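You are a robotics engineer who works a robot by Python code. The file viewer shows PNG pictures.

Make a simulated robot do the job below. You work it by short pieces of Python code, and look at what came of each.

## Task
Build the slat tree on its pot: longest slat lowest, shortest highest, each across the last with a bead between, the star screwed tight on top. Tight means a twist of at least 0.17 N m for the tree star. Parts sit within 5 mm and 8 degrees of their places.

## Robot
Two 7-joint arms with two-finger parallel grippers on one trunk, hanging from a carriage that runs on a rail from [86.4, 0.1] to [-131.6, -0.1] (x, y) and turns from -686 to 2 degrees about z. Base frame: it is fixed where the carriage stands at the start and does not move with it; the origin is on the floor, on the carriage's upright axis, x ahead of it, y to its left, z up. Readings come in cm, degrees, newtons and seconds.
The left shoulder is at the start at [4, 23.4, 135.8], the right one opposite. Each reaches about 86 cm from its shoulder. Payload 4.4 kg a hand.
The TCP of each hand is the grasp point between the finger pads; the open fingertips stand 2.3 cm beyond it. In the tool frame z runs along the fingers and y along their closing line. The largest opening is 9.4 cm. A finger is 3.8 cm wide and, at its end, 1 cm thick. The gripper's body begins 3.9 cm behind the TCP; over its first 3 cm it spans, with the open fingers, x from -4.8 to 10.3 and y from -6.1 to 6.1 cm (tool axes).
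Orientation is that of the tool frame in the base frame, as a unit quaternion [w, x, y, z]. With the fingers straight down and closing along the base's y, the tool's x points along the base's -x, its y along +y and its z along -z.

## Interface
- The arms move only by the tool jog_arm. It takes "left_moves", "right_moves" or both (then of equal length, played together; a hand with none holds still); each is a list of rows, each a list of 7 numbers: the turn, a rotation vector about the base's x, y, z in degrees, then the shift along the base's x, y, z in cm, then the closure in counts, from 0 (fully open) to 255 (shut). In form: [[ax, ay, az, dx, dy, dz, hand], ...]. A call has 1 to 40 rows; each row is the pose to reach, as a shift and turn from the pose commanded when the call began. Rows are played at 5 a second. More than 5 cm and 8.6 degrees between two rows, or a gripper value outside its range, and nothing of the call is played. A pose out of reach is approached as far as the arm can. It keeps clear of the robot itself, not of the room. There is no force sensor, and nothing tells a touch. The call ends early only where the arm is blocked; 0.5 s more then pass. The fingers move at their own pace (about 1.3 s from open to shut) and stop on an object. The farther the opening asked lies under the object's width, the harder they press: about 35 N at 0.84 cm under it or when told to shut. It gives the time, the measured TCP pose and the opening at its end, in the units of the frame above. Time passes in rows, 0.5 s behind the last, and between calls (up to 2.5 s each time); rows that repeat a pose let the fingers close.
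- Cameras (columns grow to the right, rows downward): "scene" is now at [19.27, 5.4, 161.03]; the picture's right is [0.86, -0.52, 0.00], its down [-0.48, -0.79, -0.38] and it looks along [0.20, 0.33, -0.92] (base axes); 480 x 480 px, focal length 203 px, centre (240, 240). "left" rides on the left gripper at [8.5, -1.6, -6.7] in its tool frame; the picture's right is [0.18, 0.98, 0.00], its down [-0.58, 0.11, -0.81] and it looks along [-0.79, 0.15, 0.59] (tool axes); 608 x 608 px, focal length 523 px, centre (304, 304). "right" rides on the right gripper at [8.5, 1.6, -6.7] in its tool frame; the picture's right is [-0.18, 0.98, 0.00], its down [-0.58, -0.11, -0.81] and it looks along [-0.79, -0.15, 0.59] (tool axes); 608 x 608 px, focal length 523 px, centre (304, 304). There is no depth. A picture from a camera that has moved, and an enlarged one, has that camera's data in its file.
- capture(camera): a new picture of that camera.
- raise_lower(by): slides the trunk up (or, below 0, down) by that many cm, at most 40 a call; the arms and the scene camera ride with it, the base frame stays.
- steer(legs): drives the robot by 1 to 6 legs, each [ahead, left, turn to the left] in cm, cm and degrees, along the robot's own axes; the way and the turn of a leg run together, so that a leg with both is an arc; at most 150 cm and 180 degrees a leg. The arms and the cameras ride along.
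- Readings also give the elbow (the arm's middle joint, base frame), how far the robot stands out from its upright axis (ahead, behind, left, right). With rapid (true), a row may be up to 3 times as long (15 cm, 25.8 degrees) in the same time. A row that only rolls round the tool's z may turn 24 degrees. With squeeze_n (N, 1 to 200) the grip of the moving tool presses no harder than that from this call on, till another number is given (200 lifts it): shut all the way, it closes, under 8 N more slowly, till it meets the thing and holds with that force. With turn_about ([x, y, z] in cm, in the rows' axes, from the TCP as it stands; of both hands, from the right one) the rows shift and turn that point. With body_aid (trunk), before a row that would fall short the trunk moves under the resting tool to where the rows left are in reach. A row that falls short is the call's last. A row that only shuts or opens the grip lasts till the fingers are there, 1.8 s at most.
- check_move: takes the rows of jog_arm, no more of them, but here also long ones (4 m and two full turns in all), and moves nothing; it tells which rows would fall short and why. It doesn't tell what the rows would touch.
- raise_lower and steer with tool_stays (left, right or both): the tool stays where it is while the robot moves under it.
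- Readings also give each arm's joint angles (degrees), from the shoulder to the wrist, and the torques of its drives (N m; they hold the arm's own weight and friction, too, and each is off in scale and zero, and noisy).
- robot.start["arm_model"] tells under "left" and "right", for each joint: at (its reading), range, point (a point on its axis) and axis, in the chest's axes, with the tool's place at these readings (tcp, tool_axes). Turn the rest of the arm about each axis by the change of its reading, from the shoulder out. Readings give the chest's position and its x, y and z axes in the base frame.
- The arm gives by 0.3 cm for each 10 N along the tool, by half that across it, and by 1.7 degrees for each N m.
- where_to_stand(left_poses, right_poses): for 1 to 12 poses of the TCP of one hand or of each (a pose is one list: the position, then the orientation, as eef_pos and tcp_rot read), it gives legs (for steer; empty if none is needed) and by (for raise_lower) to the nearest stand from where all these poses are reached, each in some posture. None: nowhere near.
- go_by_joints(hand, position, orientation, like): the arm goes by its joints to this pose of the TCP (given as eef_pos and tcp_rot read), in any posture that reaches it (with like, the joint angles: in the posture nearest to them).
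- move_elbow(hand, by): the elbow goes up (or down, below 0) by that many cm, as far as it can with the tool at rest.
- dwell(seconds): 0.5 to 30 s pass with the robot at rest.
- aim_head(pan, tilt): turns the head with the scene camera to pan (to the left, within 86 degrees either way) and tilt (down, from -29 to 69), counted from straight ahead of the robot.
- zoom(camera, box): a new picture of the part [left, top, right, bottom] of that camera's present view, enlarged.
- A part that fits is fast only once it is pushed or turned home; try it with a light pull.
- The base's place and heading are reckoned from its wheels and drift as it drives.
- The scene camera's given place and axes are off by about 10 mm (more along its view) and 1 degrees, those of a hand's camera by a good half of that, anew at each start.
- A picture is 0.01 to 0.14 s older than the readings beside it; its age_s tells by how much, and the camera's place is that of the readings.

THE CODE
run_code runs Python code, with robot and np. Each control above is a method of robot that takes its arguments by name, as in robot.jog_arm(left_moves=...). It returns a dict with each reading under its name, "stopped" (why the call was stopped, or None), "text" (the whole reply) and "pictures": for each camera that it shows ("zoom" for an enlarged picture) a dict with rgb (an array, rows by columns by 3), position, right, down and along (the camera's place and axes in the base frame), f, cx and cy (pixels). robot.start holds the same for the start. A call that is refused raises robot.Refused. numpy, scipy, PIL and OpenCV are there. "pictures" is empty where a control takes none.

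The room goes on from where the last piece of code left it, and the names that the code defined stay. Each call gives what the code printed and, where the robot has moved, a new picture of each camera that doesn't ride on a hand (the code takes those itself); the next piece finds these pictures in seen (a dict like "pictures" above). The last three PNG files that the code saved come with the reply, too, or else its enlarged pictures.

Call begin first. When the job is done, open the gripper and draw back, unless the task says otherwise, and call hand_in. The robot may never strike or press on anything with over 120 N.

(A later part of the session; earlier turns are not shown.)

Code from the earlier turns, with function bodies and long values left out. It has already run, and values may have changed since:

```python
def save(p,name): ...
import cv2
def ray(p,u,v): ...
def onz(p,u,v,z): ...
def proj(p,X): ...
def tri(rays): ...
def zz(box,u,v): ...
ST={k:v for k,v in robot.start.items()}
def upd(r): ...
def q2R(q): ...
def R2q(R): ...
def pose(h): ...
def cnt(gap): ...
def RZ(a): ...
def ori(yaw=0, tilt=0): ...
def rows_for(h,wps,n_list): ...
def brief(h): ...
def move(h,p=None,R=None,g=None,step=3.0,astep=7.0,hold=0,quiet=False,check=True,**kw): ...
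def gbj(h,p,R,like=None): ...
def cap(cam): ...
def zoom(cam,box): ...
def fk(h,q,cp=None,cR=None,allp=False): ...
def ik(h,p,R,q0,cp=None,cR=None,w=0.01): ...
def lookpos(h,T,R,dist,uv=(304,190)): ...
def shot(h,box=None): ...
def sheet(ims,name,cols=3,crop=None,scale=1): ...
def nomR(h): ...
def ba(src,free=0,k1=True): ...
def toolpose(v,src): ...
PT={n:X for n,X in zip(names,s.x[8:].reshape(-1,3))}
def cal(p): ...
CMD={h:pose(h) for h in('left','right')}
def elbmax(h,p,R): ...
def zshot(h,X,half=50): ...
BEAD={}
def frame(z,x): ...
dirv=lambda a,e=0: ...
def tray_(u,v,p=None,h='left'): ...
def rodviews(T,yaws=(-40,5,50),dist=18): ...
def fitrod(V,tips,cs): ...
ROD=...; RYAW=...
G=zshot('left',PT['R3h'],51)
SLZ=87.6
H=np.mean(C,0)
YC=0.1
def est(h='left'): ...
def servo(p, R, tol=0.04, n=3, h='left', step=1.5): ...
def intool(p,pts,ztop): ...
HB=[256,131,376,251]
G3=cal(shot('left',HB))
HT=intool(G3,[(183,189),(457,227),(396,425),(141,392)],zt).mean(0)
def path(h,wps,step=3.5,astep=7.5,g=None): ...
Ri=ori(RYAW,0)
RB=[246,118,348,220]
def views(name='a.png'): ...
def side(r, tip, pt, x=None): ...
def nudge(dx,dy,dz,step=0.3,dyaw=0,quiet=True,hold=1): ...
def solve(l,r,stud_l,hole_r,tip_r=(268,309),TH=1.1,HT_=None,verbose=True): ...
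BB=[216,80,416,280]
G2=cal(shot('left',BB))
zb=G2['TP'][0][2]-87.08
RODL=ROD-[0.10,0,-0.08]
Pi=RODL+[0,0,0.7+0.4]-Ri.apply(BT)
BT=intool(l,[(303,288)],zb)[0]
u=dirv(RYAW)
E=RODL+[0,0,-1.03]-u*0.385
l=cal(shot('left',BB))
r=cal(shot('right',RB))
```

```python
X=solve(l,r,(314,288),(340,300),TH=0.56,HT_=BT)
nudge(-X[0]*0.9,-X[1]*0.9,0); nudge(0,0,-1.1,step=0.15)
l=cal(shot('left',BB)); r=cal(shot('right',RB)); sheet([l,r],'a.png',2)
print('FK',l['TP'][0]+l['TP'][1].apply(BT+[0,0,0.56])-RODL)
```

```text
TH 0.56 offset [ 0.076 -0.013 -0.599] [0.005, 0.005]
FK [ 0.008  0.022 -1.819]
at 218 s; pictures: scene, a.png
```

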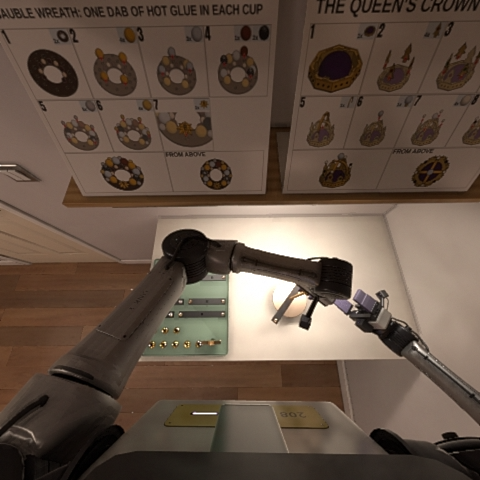

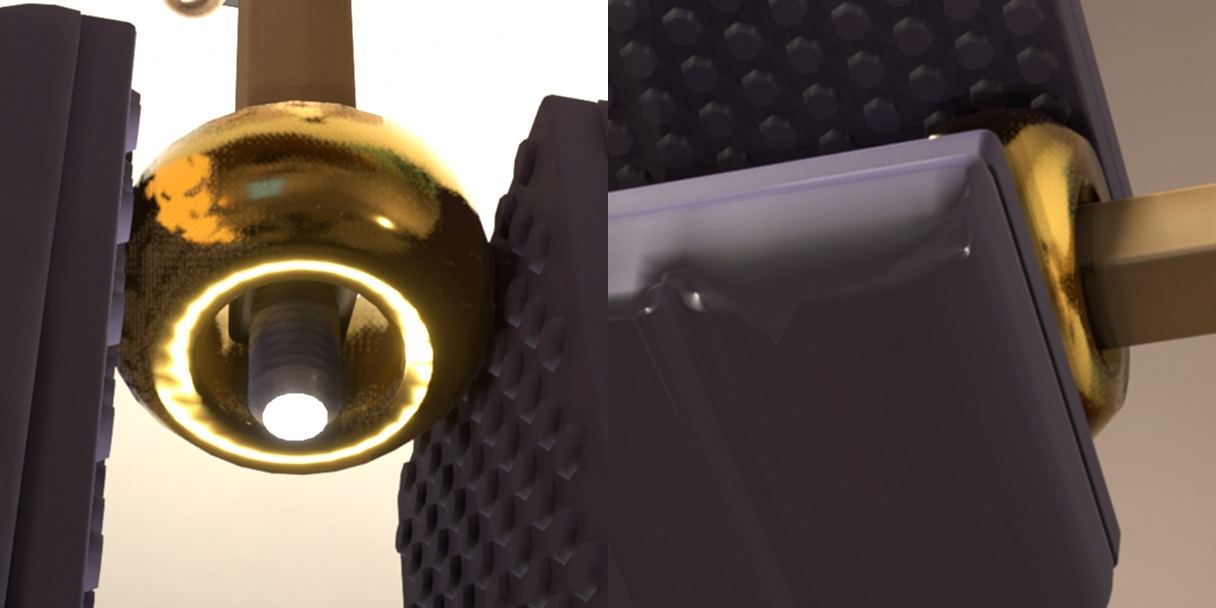

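```python
def rectify(p,C,ex,ey,half=1.2,res=0.01):
    n=int(half/res); g=np.arange(-n,n+1)*res; X=np.array(C)+g[None,:,None]*np.array(ex)+g[:,None,None]*np.array(ey)
    uv=(proj(p,X.reshape(-1,3)).reshape(2*n+1,2*n+1,2)-0.5).astype(np.float32)
    return cv2.remap(np.asarray(p['rgb']).astype(np.uint8),uv[...,0],uv[...,1],cv2.INTER_LINEAR,borderMode=cv2.BORDER_REPLICATE),g
def findhole(p,C,ex=(1,0,0),ey=(0,1,0),rng=0.45):
    im,g=rectify(p,C,ex,ey); I=np.log(cv2.GaussianBlur(im.astype(np.float32).mean(2),(0,0),1.2)+15); n=len(g)//2; m=int(rng/0.01)
    gx=np.abs(cv2.Sobel(I,cv2.CV_32F,1,0)); gy=np.abs(cv2.Sobel(I,cv2.CV_32F,0,1))
    K=np.zeros((141,141),np.float32); K[:]=1; K[70-54:70+55,70-54:70+55]=0; K/=K.sum(); K2=np.zeros_like(K); K2[70-46:70+47,70-46:70+47]=1; K-=K2/K2.sum()
    S=cv2.filter2D(I,-1,K)[n-m:n+m+1,n-m:n+m+1]; i,j=np.unravel_index(S.argmax(),S.shape); i+=n-m; j+=n-m
    # outer edge of the bevel: the outermost strong gradient
    def edge(prof,c):
        out=[]
        for s in(-1,1):
            idx=c+s*np.arange(40,62); v=prof[idx]; k=np.where(v>0.35*v.max())[0][-1]
            while k>0 and v[k-1]>v[k]: k-=1
            out.append(idx[k])
        return out
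    a=edge(gx[i-30:i+31].mean(0),j); b=edge(gy[:,j-30:j+31].mean(1),i)
    cx,cy=(g[a[0]]+g[a[1]])/2,(g[b[0]]+g[b[1]])/2
    return np.array(C)+cx*np.array(ex)+cy*np.array(ey),(round(g[a[1]]-g[a[0]],2),round(g[b[1]]-g[b[0]],2),round(float(S.max()),2))
print(findhole(G[1],[27,33.5,SLZ]),H)
P_,R_=G3['TP']; X_,q=findhole(G3,P_+R_.apply([0.5,0,1.332]),R_.apply([1,0,0]),R_.apply([0,1,0])); print(R_.inv().apply(X_-P_),q,HT)
def leave(down,up):
    if down>0: nudge(0,0,-down,step=0.35)
    a=shot('left')
    move('left',g=cnt(4.4),hold=4,quiet=True)
    nudge(0,0,up,step=1.5)
    b=cal(shot('left')); c=cal(shot('right',RB))
    path('left',[([60,19,121],ori(10)),([56,15,112],ori(0)),([46,18,106],ori(0))])
    s=zoom('scene',[250,255,330,335])
    return [a,b,c,s]
V=leave(3.7,7.8); sheet(V,'a.png',4,scale=0.5)
```

```text
(array([26.85, 33.63, 87.6 ]), (np.float64(0.96), np.float64(1.0), 1.85)) [26.841 33.621 87.6  ]
[0.36  0.105 1.332] (np.float64(0.96), np.float64(1.03), 1.12) [0.385 0.071 1.332]
left t=226.9 p=[ 45.96  18.03 105.98] err=[-0.04  0.03 -0.02] rerr=[-0.229 -0.115  0.115] gap=4.39 elb=[19.41, 35.7, 129.28] q=[59.0, 9.1, -120.7, 123.3, 44.7, -81.6, 37.5]
at 227 s; pictures: scene, a.png
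```

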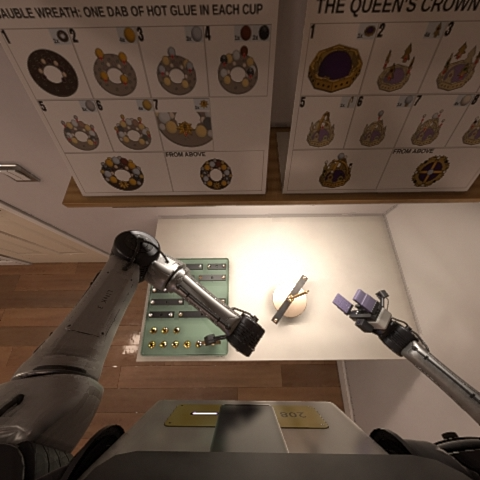

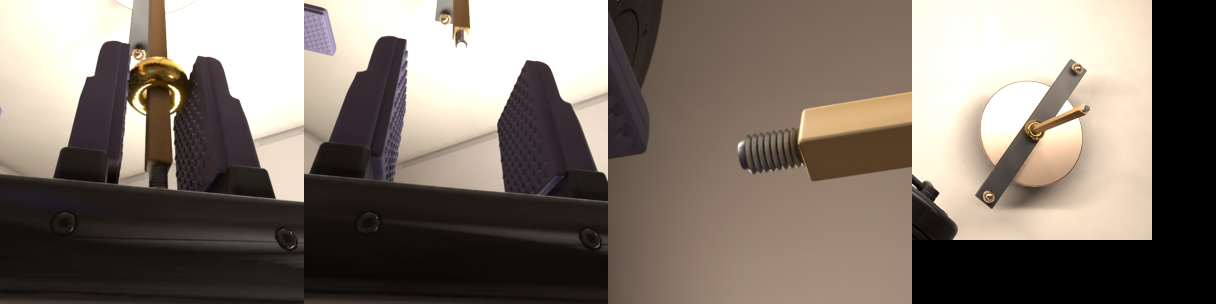

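```python
PT['L1h']=np.array([12.3,23.5,87.6])
def above_slat(n):
    global Hs,Gs
    C=np.array([PT[n+'h'][0]-0.2,PT[n+'h'][1]+0.1,SLZ]); Rg=ori(-0.3)
    path('left',[([min(36,C[0]+10),max(22,C[1]-6),103],Rg),(C+[-1.5,0,6.0],Rg)],g=cnt(3.8))
    Gs=zshot('left',C,60); Hs,q=findhole(Gs[1],C); print(n,Hs,Hs-C,q)
def grab_slat():
    global HT,G3
    Rg=ori(-0.3); Pg=Hs-Rg.apply([0.45,YC-0.02,0]); Pg[2]=88.93
    servo(Pg+[0,0,2.3],Rg,0.08,2); servo(Pg,Rg,0.08,1,step=0.8)
    move('left',g=255,squeeze_n=20,hold=5)
    g=cal(shot('left',HB)); P_,R_=g['TP']; zt=P_[2]-SLZ
    X_,q=findhole(g,P_+R_.apply([0.4,0.07,zt]),R_.apply([1,0,0]),R_.apply([0,1,0])); HT=R_.inv().apply(X_-P_); print('HT',HT,q)
    assert 2.3<ST['left_finger_gap']<2.75
    move('left',CMD['left'][0]+[0,0,3],step=1,quiet=True)
    G3=g
above_slat('L5'); sheet(Gs,'a.png',2)
```

```text
left t=230.2 p=[15.86 43.77 93.58] err=[ 0.033  0.088 -0.02 ] rerr=[-0.115 -0.229 -0.158] gap=3.76 elb=[-0.13, 30.65, 134.91] q=[63.6, 41.4, -121.6, 83.6, 68.1, -41.2, -31.5]
L5 [17.397 43.662 87.6  ] [ 0.07 -0.02  0.  ] (np.float64(0.96), np.float64(1.0), 1.91)
at 230 s; pictures: scene, a.png
```

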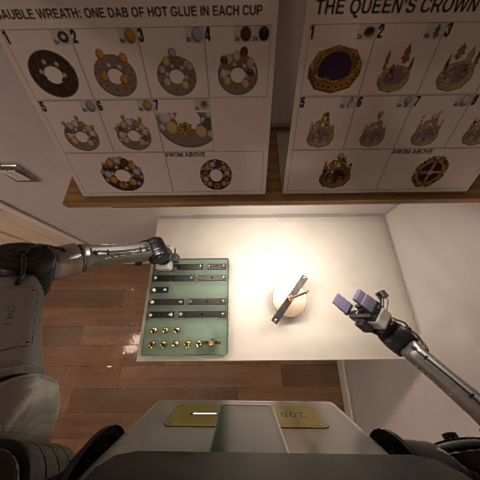

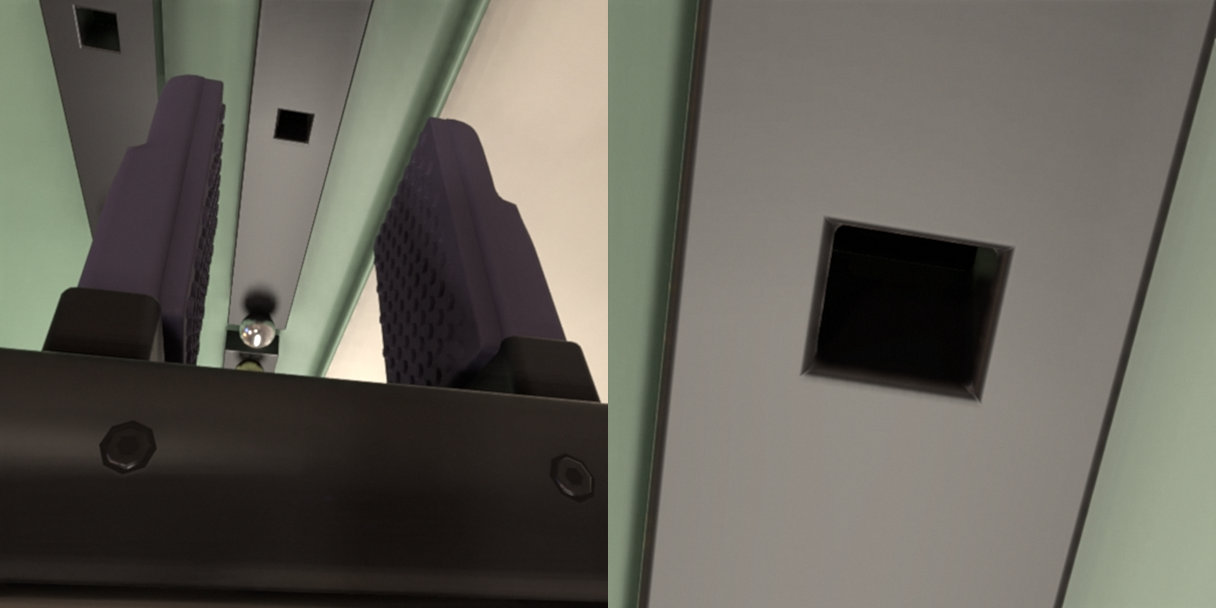

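```python
rim=onz(Gs[0],440,60,86.4); print(rim); assert rim[1]>46.7
grab_slat()
def carry(yaw,T_,hb,gap=0.4,rod=None):
    global Ri
    Ri=ori(yaw); p=CMD['left'][0]; rod=RODL if rod is None else rod
    path('left',[([p[0],p[1],97],ori(0)),([max(p[0],26),min(p[1],30),104],ori(0)),([46,17,106],ori(0)),([57,17,114],ori(0)),([60,19,120.5],ori(0))])
    Pi=rod+[0,0,hb+gap]-Ri.apply(T_)
    path('left',[(Pi+[0,0,2],Ri)])
    servo(Pi,Ri,0.06,2,step=0.8)
def fkoff(l,T_,hb): return l['TP'][0]+l['TP'][1].apply(T_+[0,0,hb])-RODL
carry(RYAW-90,HT,1.2)
l,r=views(); print('FK',fkoff(l,HT,1.2)); sheet([shot('left'),shot('right')],'b.png',2,(0,0,608,420),0.6)
```

```text
[15.474 47.353 86.4  ]
servo 1 [0.006 0.128 0.119] [ 0.035 -0.011  0.144]
servo 0 [ 0.011 -0.115 -0.128] [-0.078 -0.022  0.157]
left t=235.4 p=[17.93 43.42 88.81] err=[ 0.258  0.059 -0.043] rerr=[-0.087  0.12   0.061] gap=2.54 elb=[2.71, 30.88, 131.5] q=[57.6, 35.4, -120.3, 74.5, 67.7, -38.2, -31.5]
HT [0.365 0.065 1.213] (np.float64(0.99), np.float64(1.01), 1.62)
left t=241.1 p=[ 59.99  18.98 120.76] err=[-0.01 -0.02  0.26] rerr=[-0.115  0.    -0.115] gap=2.54 elb=[32.71, 35.99, 132.3] q=[61.6, -10.7, -97.2, 115.6, 64.1, -100.5, 36.5]
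left t=242.7 p=[ 64.87  28.8  120.7 ] err=[0.17  0.067 0.176] rerr=[-0.147 -0.069  0.264] gap=2.54 elb=[33.49, 37.98, 137.48] q=[70.3, -12.1, -96.1, 97.7, 70.8, -90.6, -17.7]
servo 1 [ 0.006 -0.032  0.096] [0.113 0.103 0.207]
FK [ 0.    -0.028  0.497]
at 244 s; pictures: scene, a.png, b.png
```

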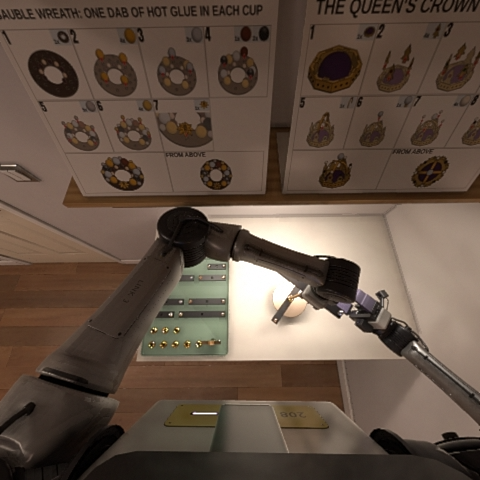

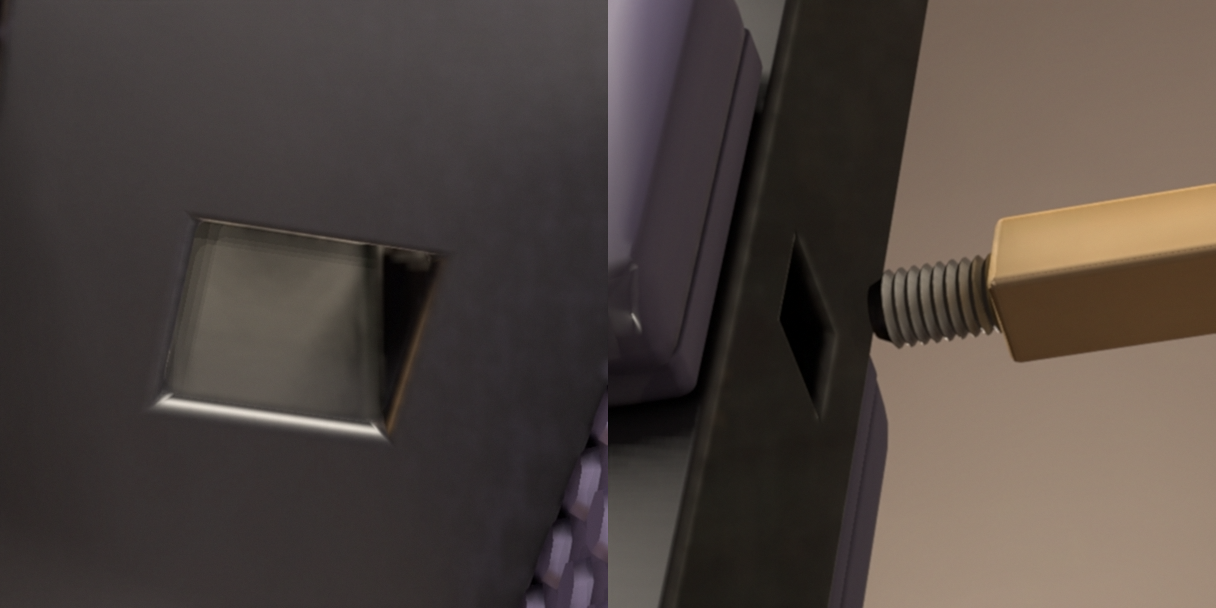

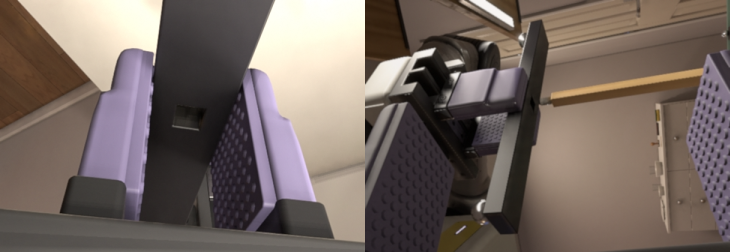

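```python
print(side(r,(268,310),(200,327)))
print(intool(l,[(189,212),(449,252),(392,442),(150,407)],HT[2]))
l0=l
nudge(0,0.03,-1.35)
l,r=views(); print('FK',fkoff(l,HT,1.2)); sheet([G3,l0],'b.png',2,scale=0.6)
```

```text
[ 0.    -0.05   0.567]
[[ 0.895 -0.42   1.213]
 [ 0.881  0.563  1.213]
 [-0.113  0.567  1.213]
 [-0.096 -0.42   1.213]]
FK [-0.015  0.075 -0.901]
at 246 s; pictures: scene, a.png, b.png
```

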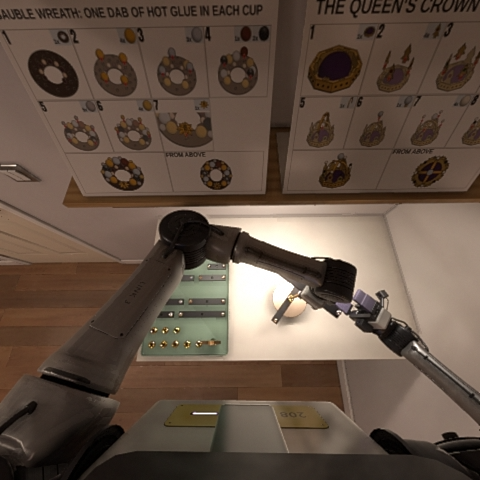

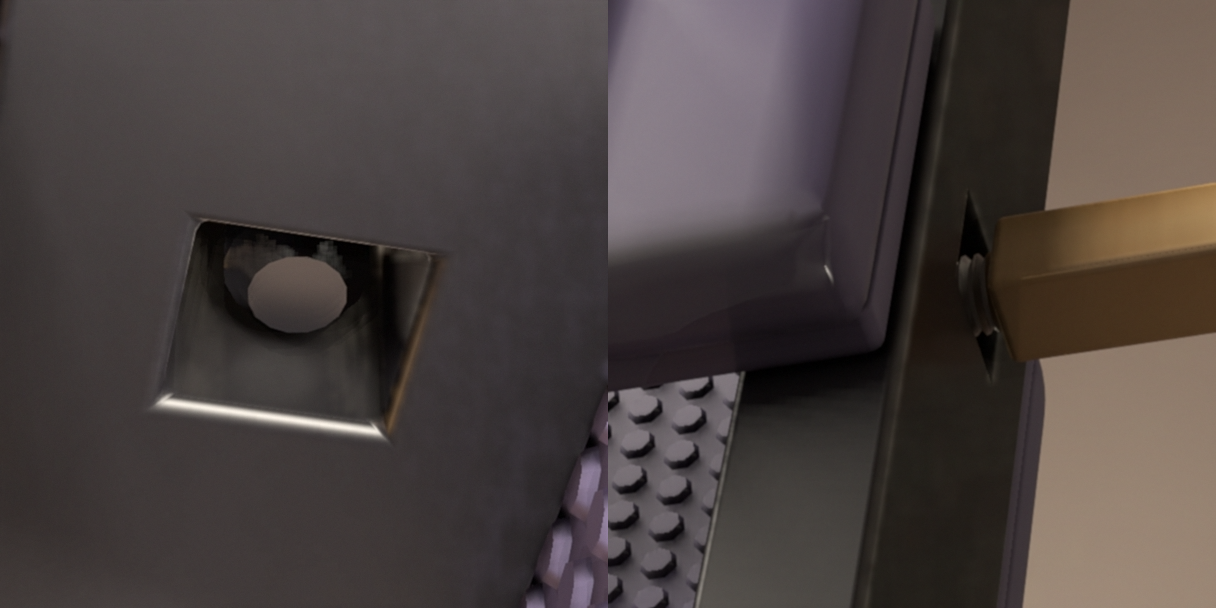

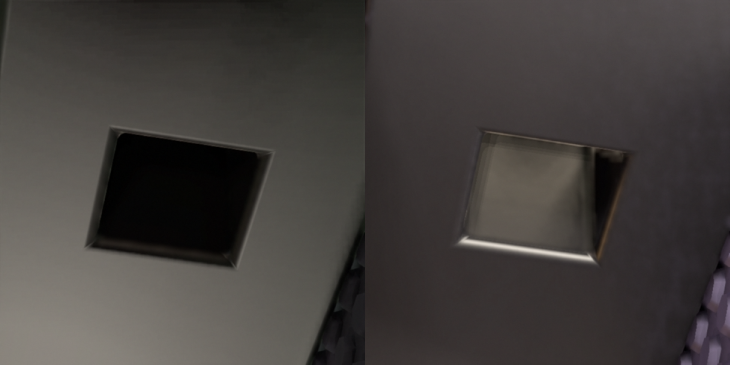

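```python
def seat(stud,hole,T_=None,hb=1.2,tip=(268,310),box=None,past=0.45):
    global l,r
    T_=HT if T_ is None else T_
    X=solve(l,r,stud,hole,tip,TH=hb,HT_=T_); print('bias (true-FK)',X-fkoff(l,T_,hb))
    if np.linalg.norm(X[:2])>0.025: nudge(-X[0]*0.9,-X[1]*0.9,0.03 if X[2]<-0.98 else 0)
    if np.linalg.norm(X[:2])<0.16: nudge(0,0,-1.04-past-X[2],step=0.12)
    else: print('not lowered')
    l=cal(shot('left',HB if box is None else box)); r=cal(shot('right',RB)); sheet([l,r],'a.png',2,scale=0.75); print('FK',fkoff(l,T_,hb))
seat((297,294),(372,286.5))
```

```text
TH 1.2 offset [-0.127  0.051 -0.813] [0.01, 0.01]
bias (true-FK) [-0.112 -0.025  0.087]
FK [ 0.112  0.02  -1.574]
at 248 s; pictures: scene, a.png
```

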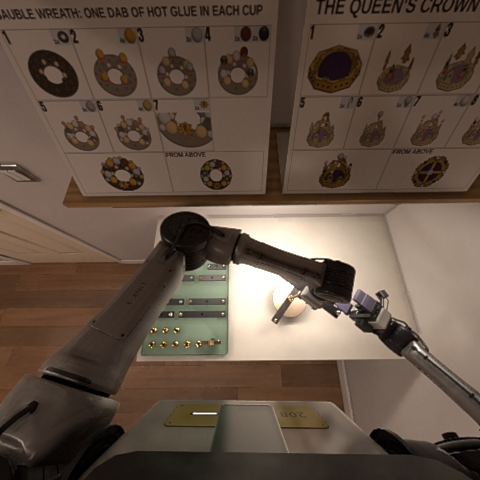

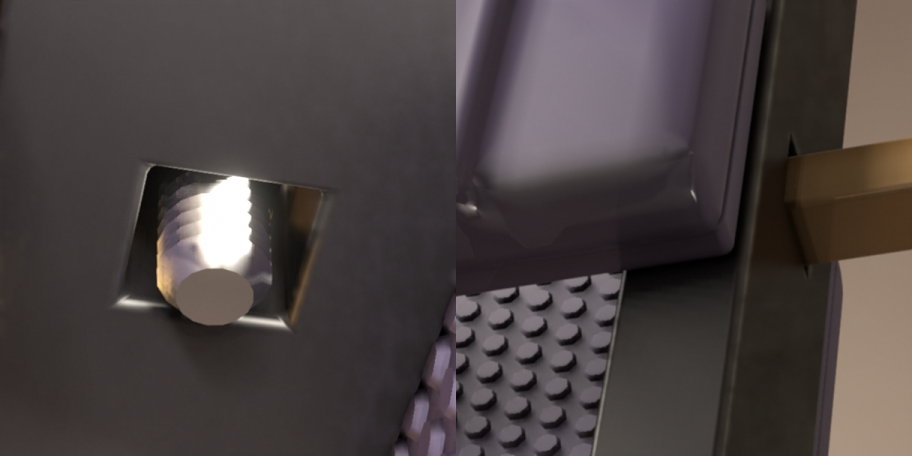

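```python
V=leave(4.0,7.6)
def get_bead(n):
    global BT,G2,l,r
    B=BEAD[n]+[0,0.07,0]; Rg=ori(0); Pg=B-Rg.apply([0.42,YC,0]); Pg[2]=88.87
    path('left',[([34,21,103],Rg),([Pg[0],Pg[1]+1,100],Rg),(Pg+[0,0,6],Rg)] if B[0]<26 else [([34,21,103],Rg),([Pg[0],Pg[1]+1,103],Rg),(Pg+[0,0,6],Rg)],g=cnt(3.7))
    servo(Pg+[0,0,2.3],Rg,0.08,2)
    a=cal(shot('left')); u,v=proj(a,B).round().astype(int); w=a['rgb'][max(0,v-60):v+60,u-60:u+60].astype(int)
    m=(w[...,0]-w[...,2]>40)&(w[...,0]>=w[...,1]-6); ys,xs=np.nonzero(m)
    uc=(np.percentile(xs,0.5)+np.percentile(xs,99.5))/2+u-60+0.5; print('bead px off',round(uc-u,1),m.sum()); assert m.sum()>3000 and abs(uc-u)<13
    dy=(onz(a,uc,v,87.08)-onz(a,*proj(a,B),87.08))[1]; Pg[1]+=dy*0.8
    servo(Pg,Rg,0.05,1,step=0.8)
    move('left',g=255,squeeze_n=15,hold=5); assert 2.2<ST['left_finger_gap']<2.7
    G2=cal(shot('left',BB)); zb=G2['TP'][0][2]-87.08
    col=G2['rgb'][:,290:312].astype(float).mean(1); vb=max(v for v in range(380,590) if col[v,0]>col[v,1]+2)+1
    BT=intool(G2,[(303,vb-186)],zb)[0]; print('vb',vb,'BT',BT)
    move('left',CMD['left'][0]+[0,0,3],step=1,quiet=True)
def bead_hover():
    global l,r,Ri
    Ri=ori(RYAW); p=CMD['left'][0]
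    path('left',[([p[0],p[1],103],ori(0)),([46,17,106],ori(0)),([57,17,114],ori(0)),([60,19,120.5],ori(0))])
    Pi=RODL+[0.01,0.07,0.56+0.5]-Ri.apply(BT)
    path('left',[(Pi+[0,0,2],Ri)])
    servo(Pi,Ri,0.06,2,step=0.8)
    l=cal(shot('left',BB)); r=cal(shot('right',RB)); print('FK',fkoff(l,BT,0.56))
get_bead('B3'); bead_hover()
sheet(V,'b.png',4,scale=0.5); sheet([l,r],'a.png',2,scale=0.75)
```

```text
left t=257.1 p=[ 46.11  18.02 106.04] err=[0.11 0.02 0.04] rerr=[0.    0.115 0.   ] gap=4.35 elb=[18.71, 34.95, 128.54] q=[57.4, 9.6, -119.3, 123.2, 44.2, -83.2, 36.2]
left t=260.0 p=[19.49 17.29 94.99] err=[ 0.173 -0.254  0.12 ] rerr=[-0.229  0.    -0.115] gap=3.79 elb=[-6.2, 20.94, 131.29] q=[44.8, 53.3, -123.4, 119.5, 19.2, -57.1, 10.1]
servo 1 [-0.01   0.068  0.062] [-0.056 -0.015 -0.042]
bead px off -0.5 7977
servo 0 [ 0.056  0.006 -0.   ] [-0.064 -0.007 -0.113]
left t=264.9 p=[19.34 17.44 88.85] err=[ 0.097 -0.034 -0.015] rerr=[-0.229  0.    -0.115] gap=2.37 elb=[-3.7, 21.08, 127.91] q=[40.7, 47.6, -123.2, 107.5, 18.1, -50.6, 11.5]
vb 459 BT [0.577 0.07  1.787]
left t=270.2 p=[ 60.3   19.   120.59] err=[0.3  0.   0.09] rerr=[-0.229  0.    -0.115] gap=2.37 elb=[32.57, 35.79, 131.99] q=[61.1, -10.9, -96.7, 115.2, 63.8, -101.0, 36.0]
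left t=272.0 p=[ 64.96  29.36 120.69] err=[ 0.069 -0.125  0.131] rerr=[-0.256  0.006 -0.061] gap=2.37 elb=[32.98, 36.41, 132.81] q=[62.0, -11.6, -88.8, 96.6, 63.5, -99.4, 67.0]
servo 1 [-0.015  0.004 -0.017] [ 0.331 -0.054  0.363]
FK [-0.001  0.085  0.48 ]
at 274 s; pictures: scene, b.png, a.png
```

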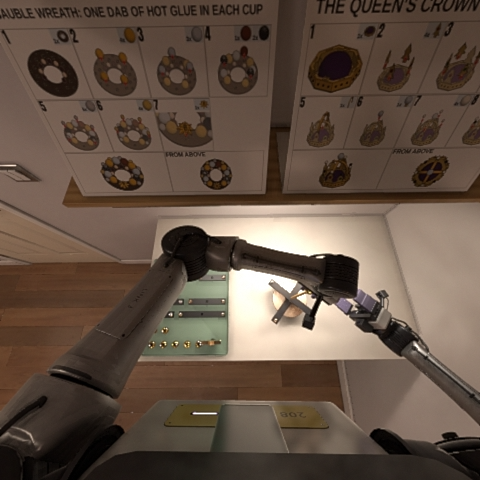

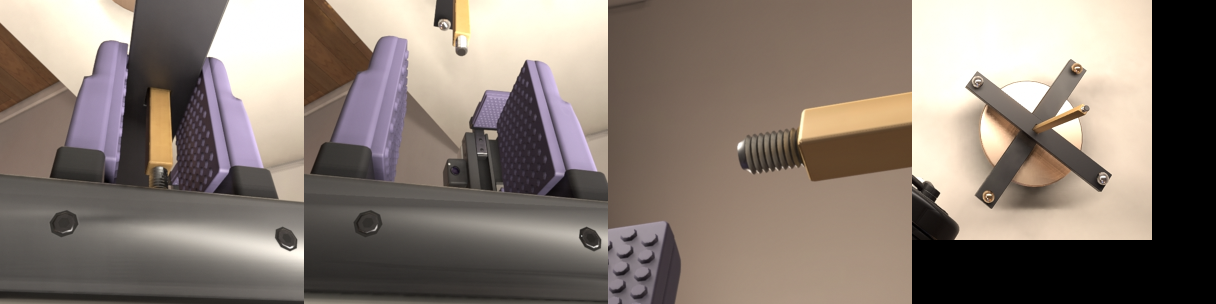

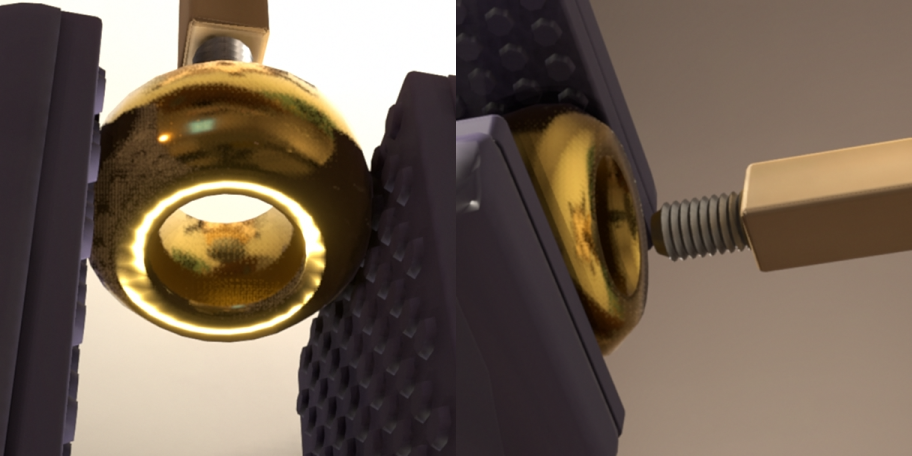

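```python
def onstud(dy,dz,T_=None,hb=1.2,box=None,dx=0):
    global l,r
    T_=HT if T_ is None else T_
    if abs(dy)+abs(dx)>0.02: nudge(dx,dy,0)
    nudge(0,0,dz)
    l=cal(shot('left',HB if box is None else box)); r=cal(shot('right',RB)); sheet([l,r],'a.png',2); print('FK',fkoff(l,T_,hb))
BT=intool(l,[(303,268)],BT[2])[0]; print(BT,side(r,(268,310),(220,300.5)))
onstud(-0.13,-1.35,BT,0.56,BB)
```

```text
[0.617 0.063 1.787] [0.    0.126 0.374]
FK [ 0.044 -0.081 -0.935]
at 275 s; pictures: scene, a.png
```

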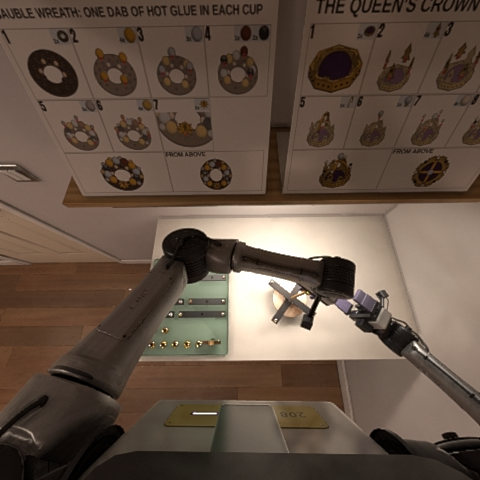

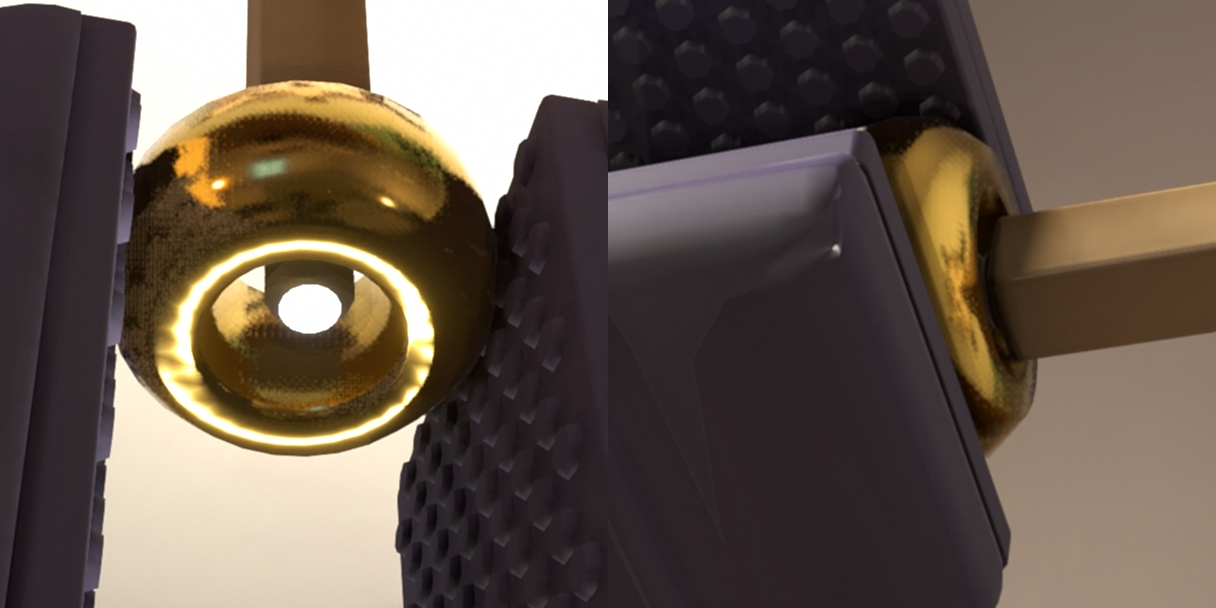

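```python
seat((310,309),(393,290),BT,0.56,box=BB,past=0.7)
```

```text
TH 0.56 offset [ 0.053  0.013 -1.015] [0.011, 0.011]
bias (true-FK) [ 0.009  0.094 -0.08 ]
FK [-0.08  -0.022 -1.571]
at 278 s; pictures: scene, a.png
```

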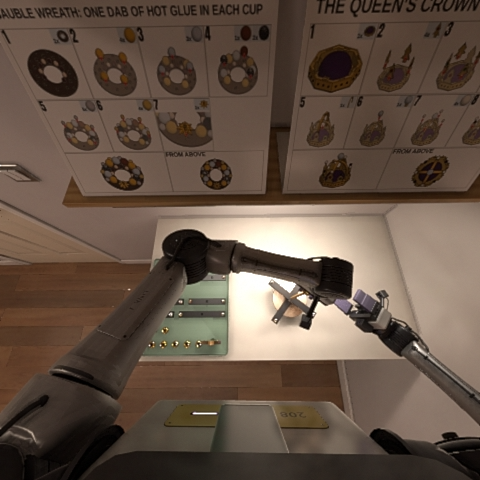

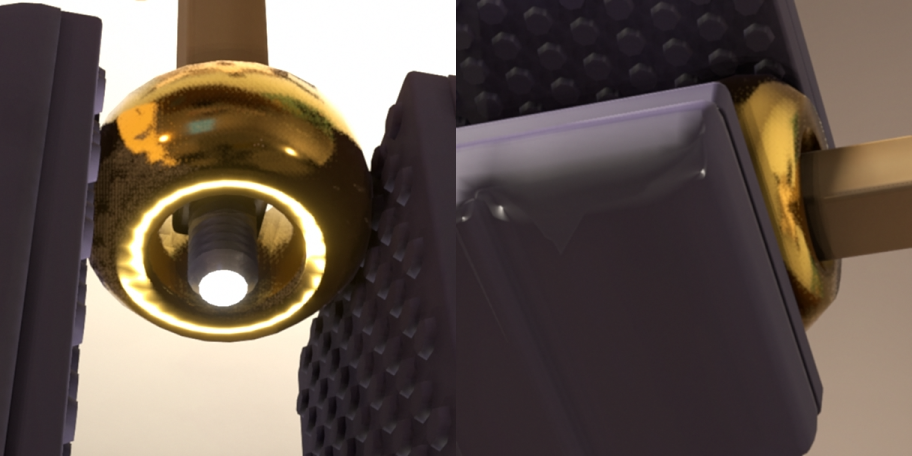

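```python
def rodcheck():
    p=shot('right',RB); I=p['rgb'].astype(int); m=(I[...,0]-I[...,2]>45)&(I[...,0]>80)&(I[...,0]>1.75*I[...,2])
    m=cv2.morphologyEx(m.astype(np.uint8),cv2.MORPH_OPEN,np.ones((5,5),np.uint8)); ys=np.nonzero(m[150:420,440:460].mean(1)>0.5)[0]+150
    xs=np.nonzero(m[300:330,300:].mean(0)>0.5)[0]+300
    out=(int(ys.min()),int(ys.max()),int(xs.min())); print('rod',out); return out
V=leave(3.9,7.8); rc=rodcheck()
above_slat('R1'); grab_slat()
assert np.abs(np.array(rodcheck())-rc).max()<12
carry(RYAW,HT,1.2)
l,r=views(); print('FK',fkoff(l,HT,1.2)); sheet(V,'b.png',4,scale=0.5)
```

```text
left t=287.0 p=[ 46.33  17.93 106.12] err=[ 0.33 -0.07  0.12] rerr=[-0.115 -0.344 -0.115] gap=4.38 elb=[19.49, 35.54, 128.65] q=[58.5, 8.9, -120.4, 123.3, 44.4, -81.9, 37.3]
Traceback (most recent call last):
  File "code61", line 6, in <module>
    V=leave(3.9,7.8); rc=rodcheck()
                         ~~~~~~~~^^
  File "code61", line 5, in rodcheck
    out=(int(ys.min()),int(ys.max()),int(xs.min())); print('rod',out); return out
                                         ~~~~~~^^
ValueError: zero-size array to reduction operation minimum which has no identity
at 287 s; pictures: scene, 457_zoom.png, 460_zoom.png, 461_zoom.png
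```

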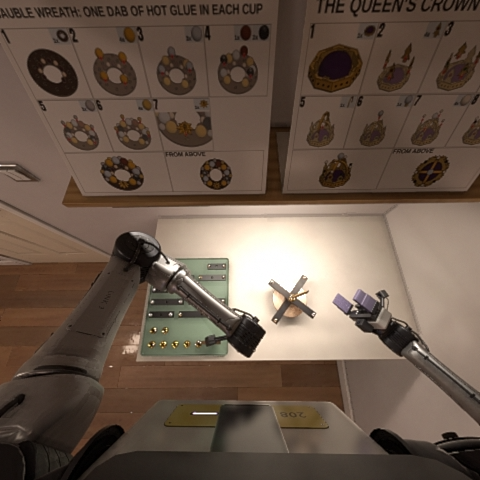

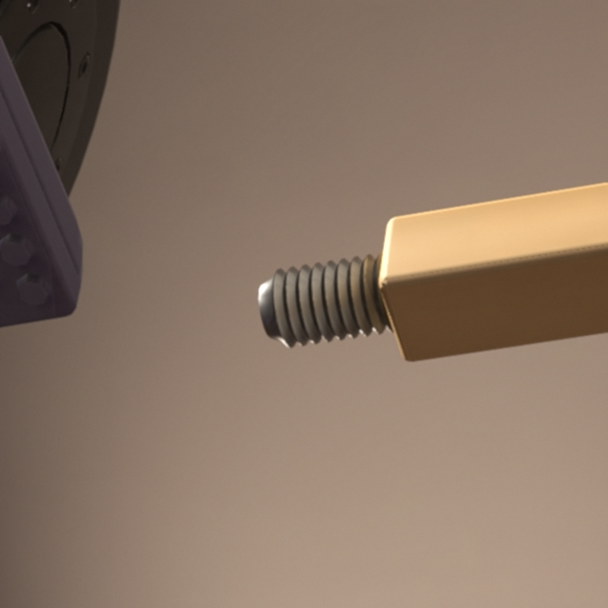

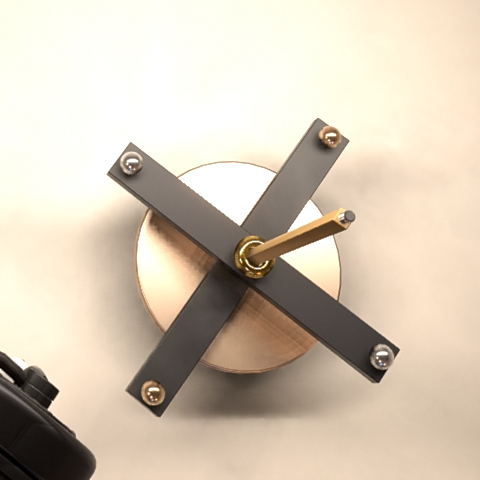

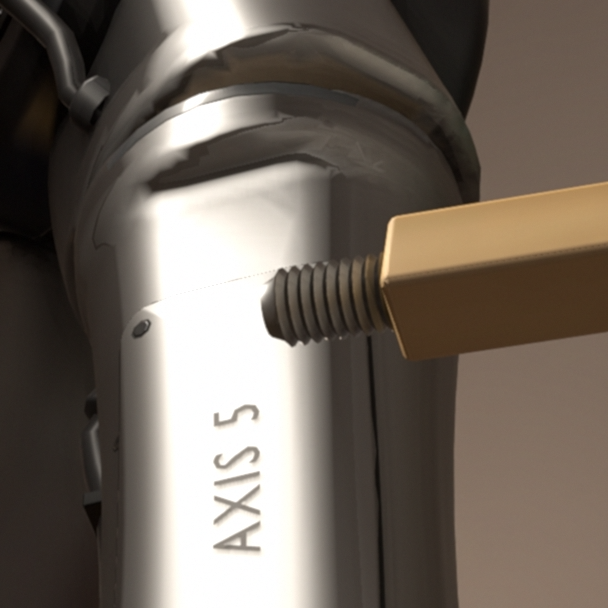

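```python
def rodcheck():
    p=shot('right',RB); I=cv2.GaussianBlur(p['rgb'].astype(np.float32),(0,0),1.5); m=(I[...,0]>30)&(I[...,0]>1.7*I[...,2])
    m=cv2.morphologyEx(m.astype(np.uint8),cv2.MORPH_OPEN,np.ones((5,5),np.uint8)); ys=np.nonzero(m[170:400,440:460].mean(1)>0.5)[0]+170
    xs=np.nonzero(m[225:245,300:].mean(0)>0.5)[0]+300
    out=(int(ys.min()),int(ys.max()),int(xs.min())) if len(xs) and len(ys) else (0,0,0); print('rod',out); return np.array(out)
rc=rodcheck()
above_slat('R1'); grab_slat()
assert np.abs(rodcheck()-rc).max()<12
carry(RYAW,HT,1.2)
l,r=views(); print('FK',fkoff(l,HT,1.2))
```

```text
rod (204, 355, 395)
left t=289.1 p=[26.91 23.84 93.65] err=[-0.044  0.235  0.05 ] rerr=[-0.001 -0.344  0.185] gap=3.75 elb=[1.34, 28.43, 129.87] q=[53.3, 37.9, -126.2, 111.5, 30.8, -56.9, 14.1]
R1 [28.749 23.65  87.6  ] [0.295 0.045 0.   ] (np.float64(0.97), np.float64(1.01), 1.51)
servo 1 [0.044 0.031 0.047] [-0.027 -0.297 -0.188]
servo 0 [ 0.062 -0.003  0.035] [-0.002  0.326  0.384]
left t=294.2 p=[29.27 23.52 88.98] err=[0.143 0.081 0.122] rerr=[-0.182  0.122  0.204] gap=2.54 elb=[5.0, 28.19, 126.0] q=[48.0, 31.7, -124.8, 101.7, 30.4, -54.6, 14.2]
HT [0.435 0.115 1.363] (np.float64(0.99), np.float64(1.03), 1.21)
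rod (210, 357, 508)
Traceback (most recent call last):
  File "code62", line 8, in <module>
    assert np.abs(rodcheck()-rc).max()<12
           ^^^^^^^^^^^^^^^^^^^^^^^^^^^^^^
AssertionError
at 295 s; pictures: scene, 467_zoom.png, 477_zoom.png, 479_zoom.png
```

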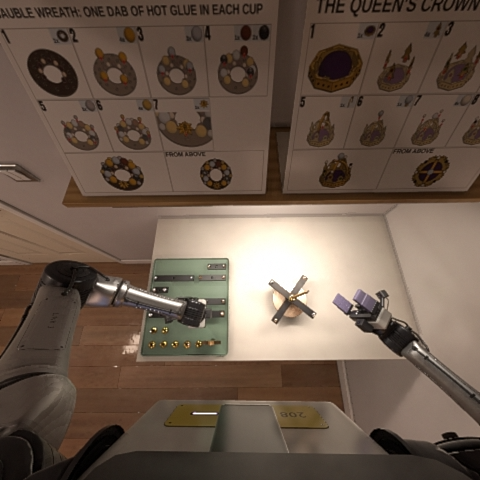

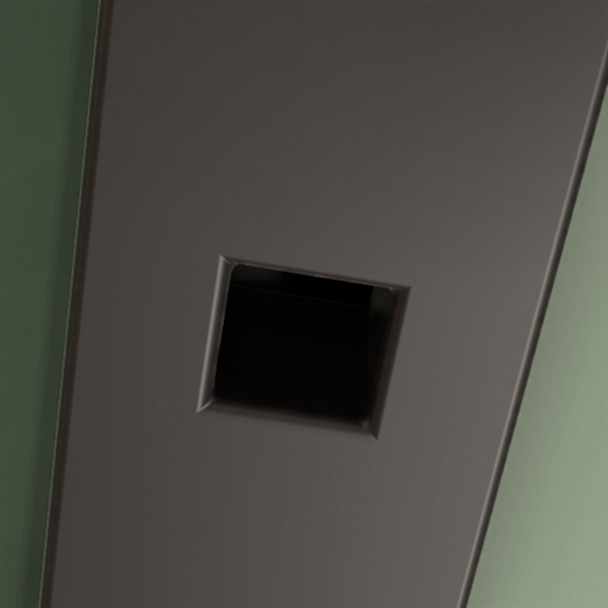

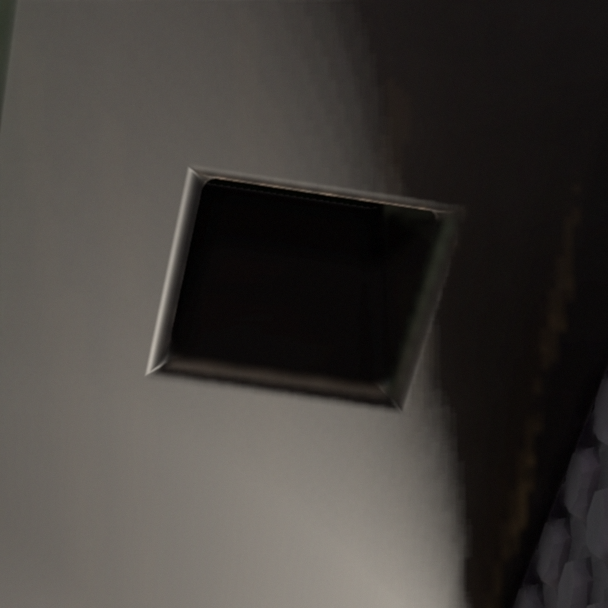

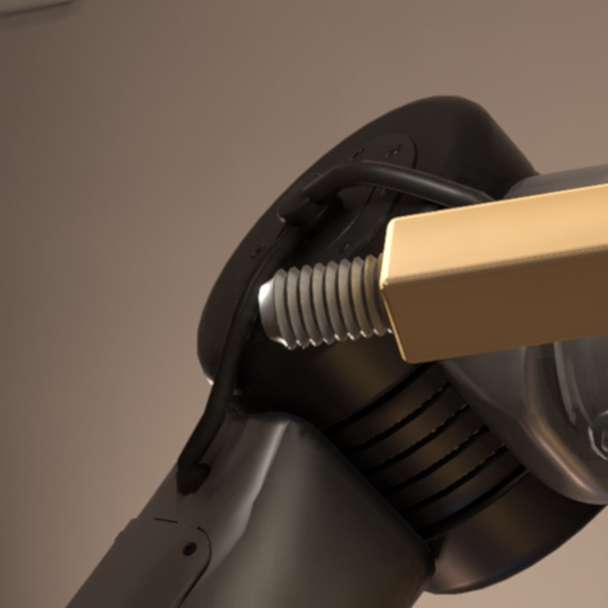

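```python
def rodcheck():
    p=shot('right',RB); I=cv2.GaussianBlur(p['rgb'].astype(np.float32),(0,0),1.5); m=(I[...,0]>30)&(I[...,0]>1.75*I[...,2])
    m=cv2.morphologyEx(m.astype(np.uint8),cv2.MORPH_OPEN,np.ones((7,7),np.uint8)); ys=np.nonzero(m[170:400,440:460].mean(1)>0.5)[0]+170
    xs=np.nonzero(m[338:348,300:].mean(0)>0.5)[0]+300
    out=(int(ys.max()),int(xs.min())) if len(xs) and len(ys) else (0,0); print('rod',out); return np.array(out)
rc=rodcheck()
carry(RYAW,HT,1.2)
l,r=views(); print('FK',fkoff(l,HT,1.2)); sheet([l,r],'a.png',2,scale=0.5)
```

```text
rod (357, 344)
left t=299.2 p=[ 60.05  19.05 120.47] err=[ 0.05  0.05 -0.03] rerr=[-0.115 -0.229  0.   ] gap=2.54 elb=[32.65, 35.97, 132.6] q=[62.3, -10.7, -97.6, 115.6, 64.4, -99.5, 36.8]
left t=301.0 p=[ 65.06  29.23 120.72] err=[ 0.235 -0.047  0.045] rerr=[ 0.158  0.201 -0.061] gap=2.54 elb=[33.55, 36.24, 132.96] q=[62.3, -11.9, -89.5, 96.6, 63.5, -99.1, 67.7]
servo 1 [-0.09  -0.013  0.01 ] [ 0.118  0.171 -0.022]
FK [-0.098 -0.008  0.41 ]
at 303 s; pictures: scene, a.png
```

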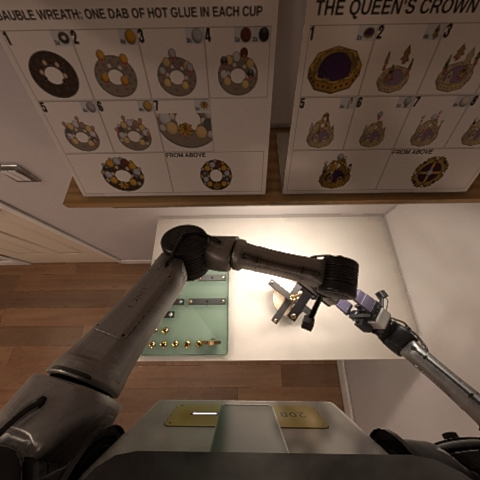

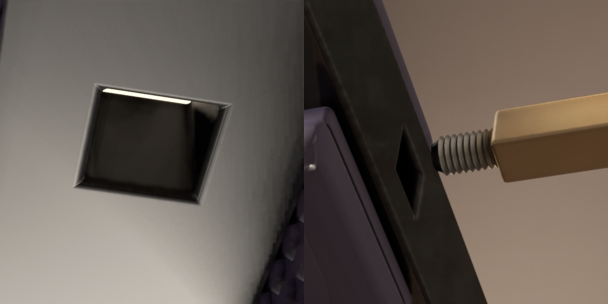

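```python
def under(r,u0=(160,250)):
    I=np.log(cv2.GaussianBlur(r['rgb'].astype(np.float32).mean(2),(0,0),1.2)+8)
    pts=np.array([(-11,-96),(-26,-7),(11,96),(26,7)],float); K=np.zeros((261,121),np.float32); A=K.copy(); B=K.copy(); c=np.array([60,130])
    cv2.fillConvexPoly(A,(pts*0.85+c).round().astype(np.int32),1); cv2.fillConvexPoly(B,(pts*1.0+c).round().astype(np.int32),1); O=cv2.dilate(B,np.ones((15,15),np.uint8))-B
    S=cv2.filter2D(I,-1,O/O.sum()-A/A.sum())[260:390,u0[0]:u0[1]]; i,j=np.unravel_index(S.argmax(),S.shape)
    return (j+u0[0]+2.5,i+260+0.5),float(S.max())
print(under(r))
def slat_onstud(dx=0):
    uv,sc=under(r); o=side(r,(268,310),uv); print(uv,sc,o); assert sc>0.35 and abs(o[1])<0.4
    fo=fkoff(l,HT,1.2)
    onstud(-o[1],-0.85-(o[2]+fo[2])/2,dx=dx-fo[0]*0.7)
slat_onstud()
```

```text
((np.float64(209.5), np.float64(341.5)), 1.2885379791259766)
(np.float64(209.5), np.float64(341.5)) 1.2885379791259766 [ 0.    -0.169  0.507]
FK [-0.085  0.203 -1.06 ]
at 305 s; pictures: scene, a.png
```

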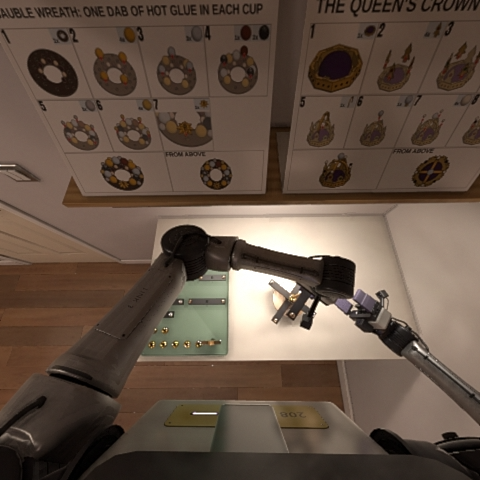

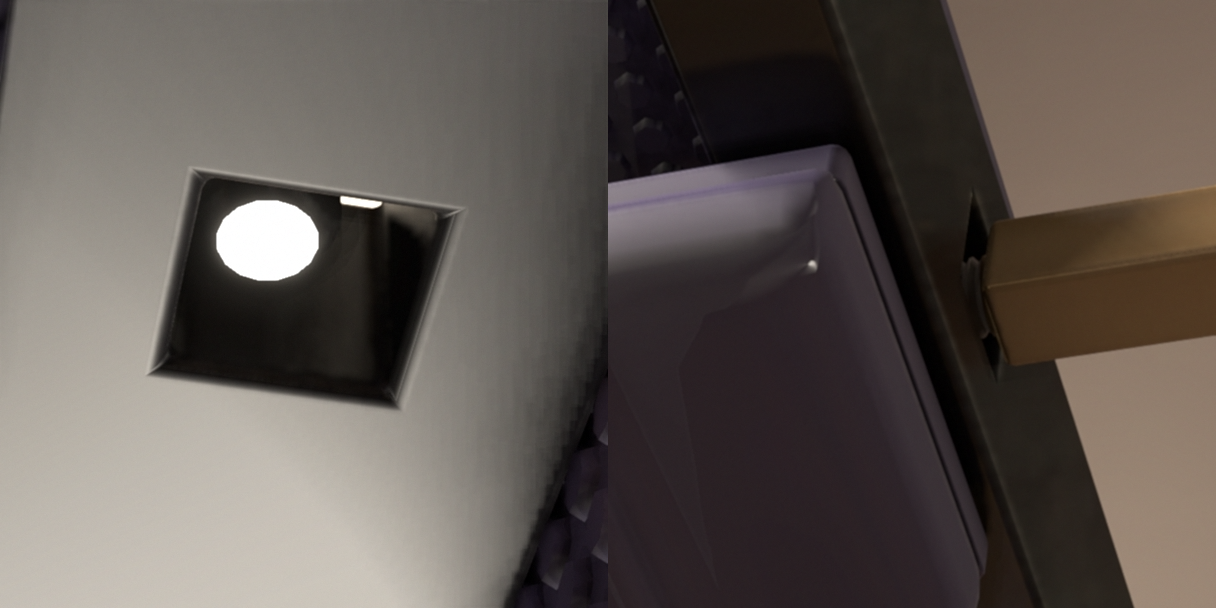

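```python
seat((268,240),(378,285.5),tip=(262.5,314))
```

```text
TH 1.2 offset [-0.124  0.094 -0.905] [0.014, 0.014]
bias (true-FK) [-0.039 -0.109  0.155]
FK [ 0.024  0.079 -1.518]
at 307 s; pictures: scene, a.png
```

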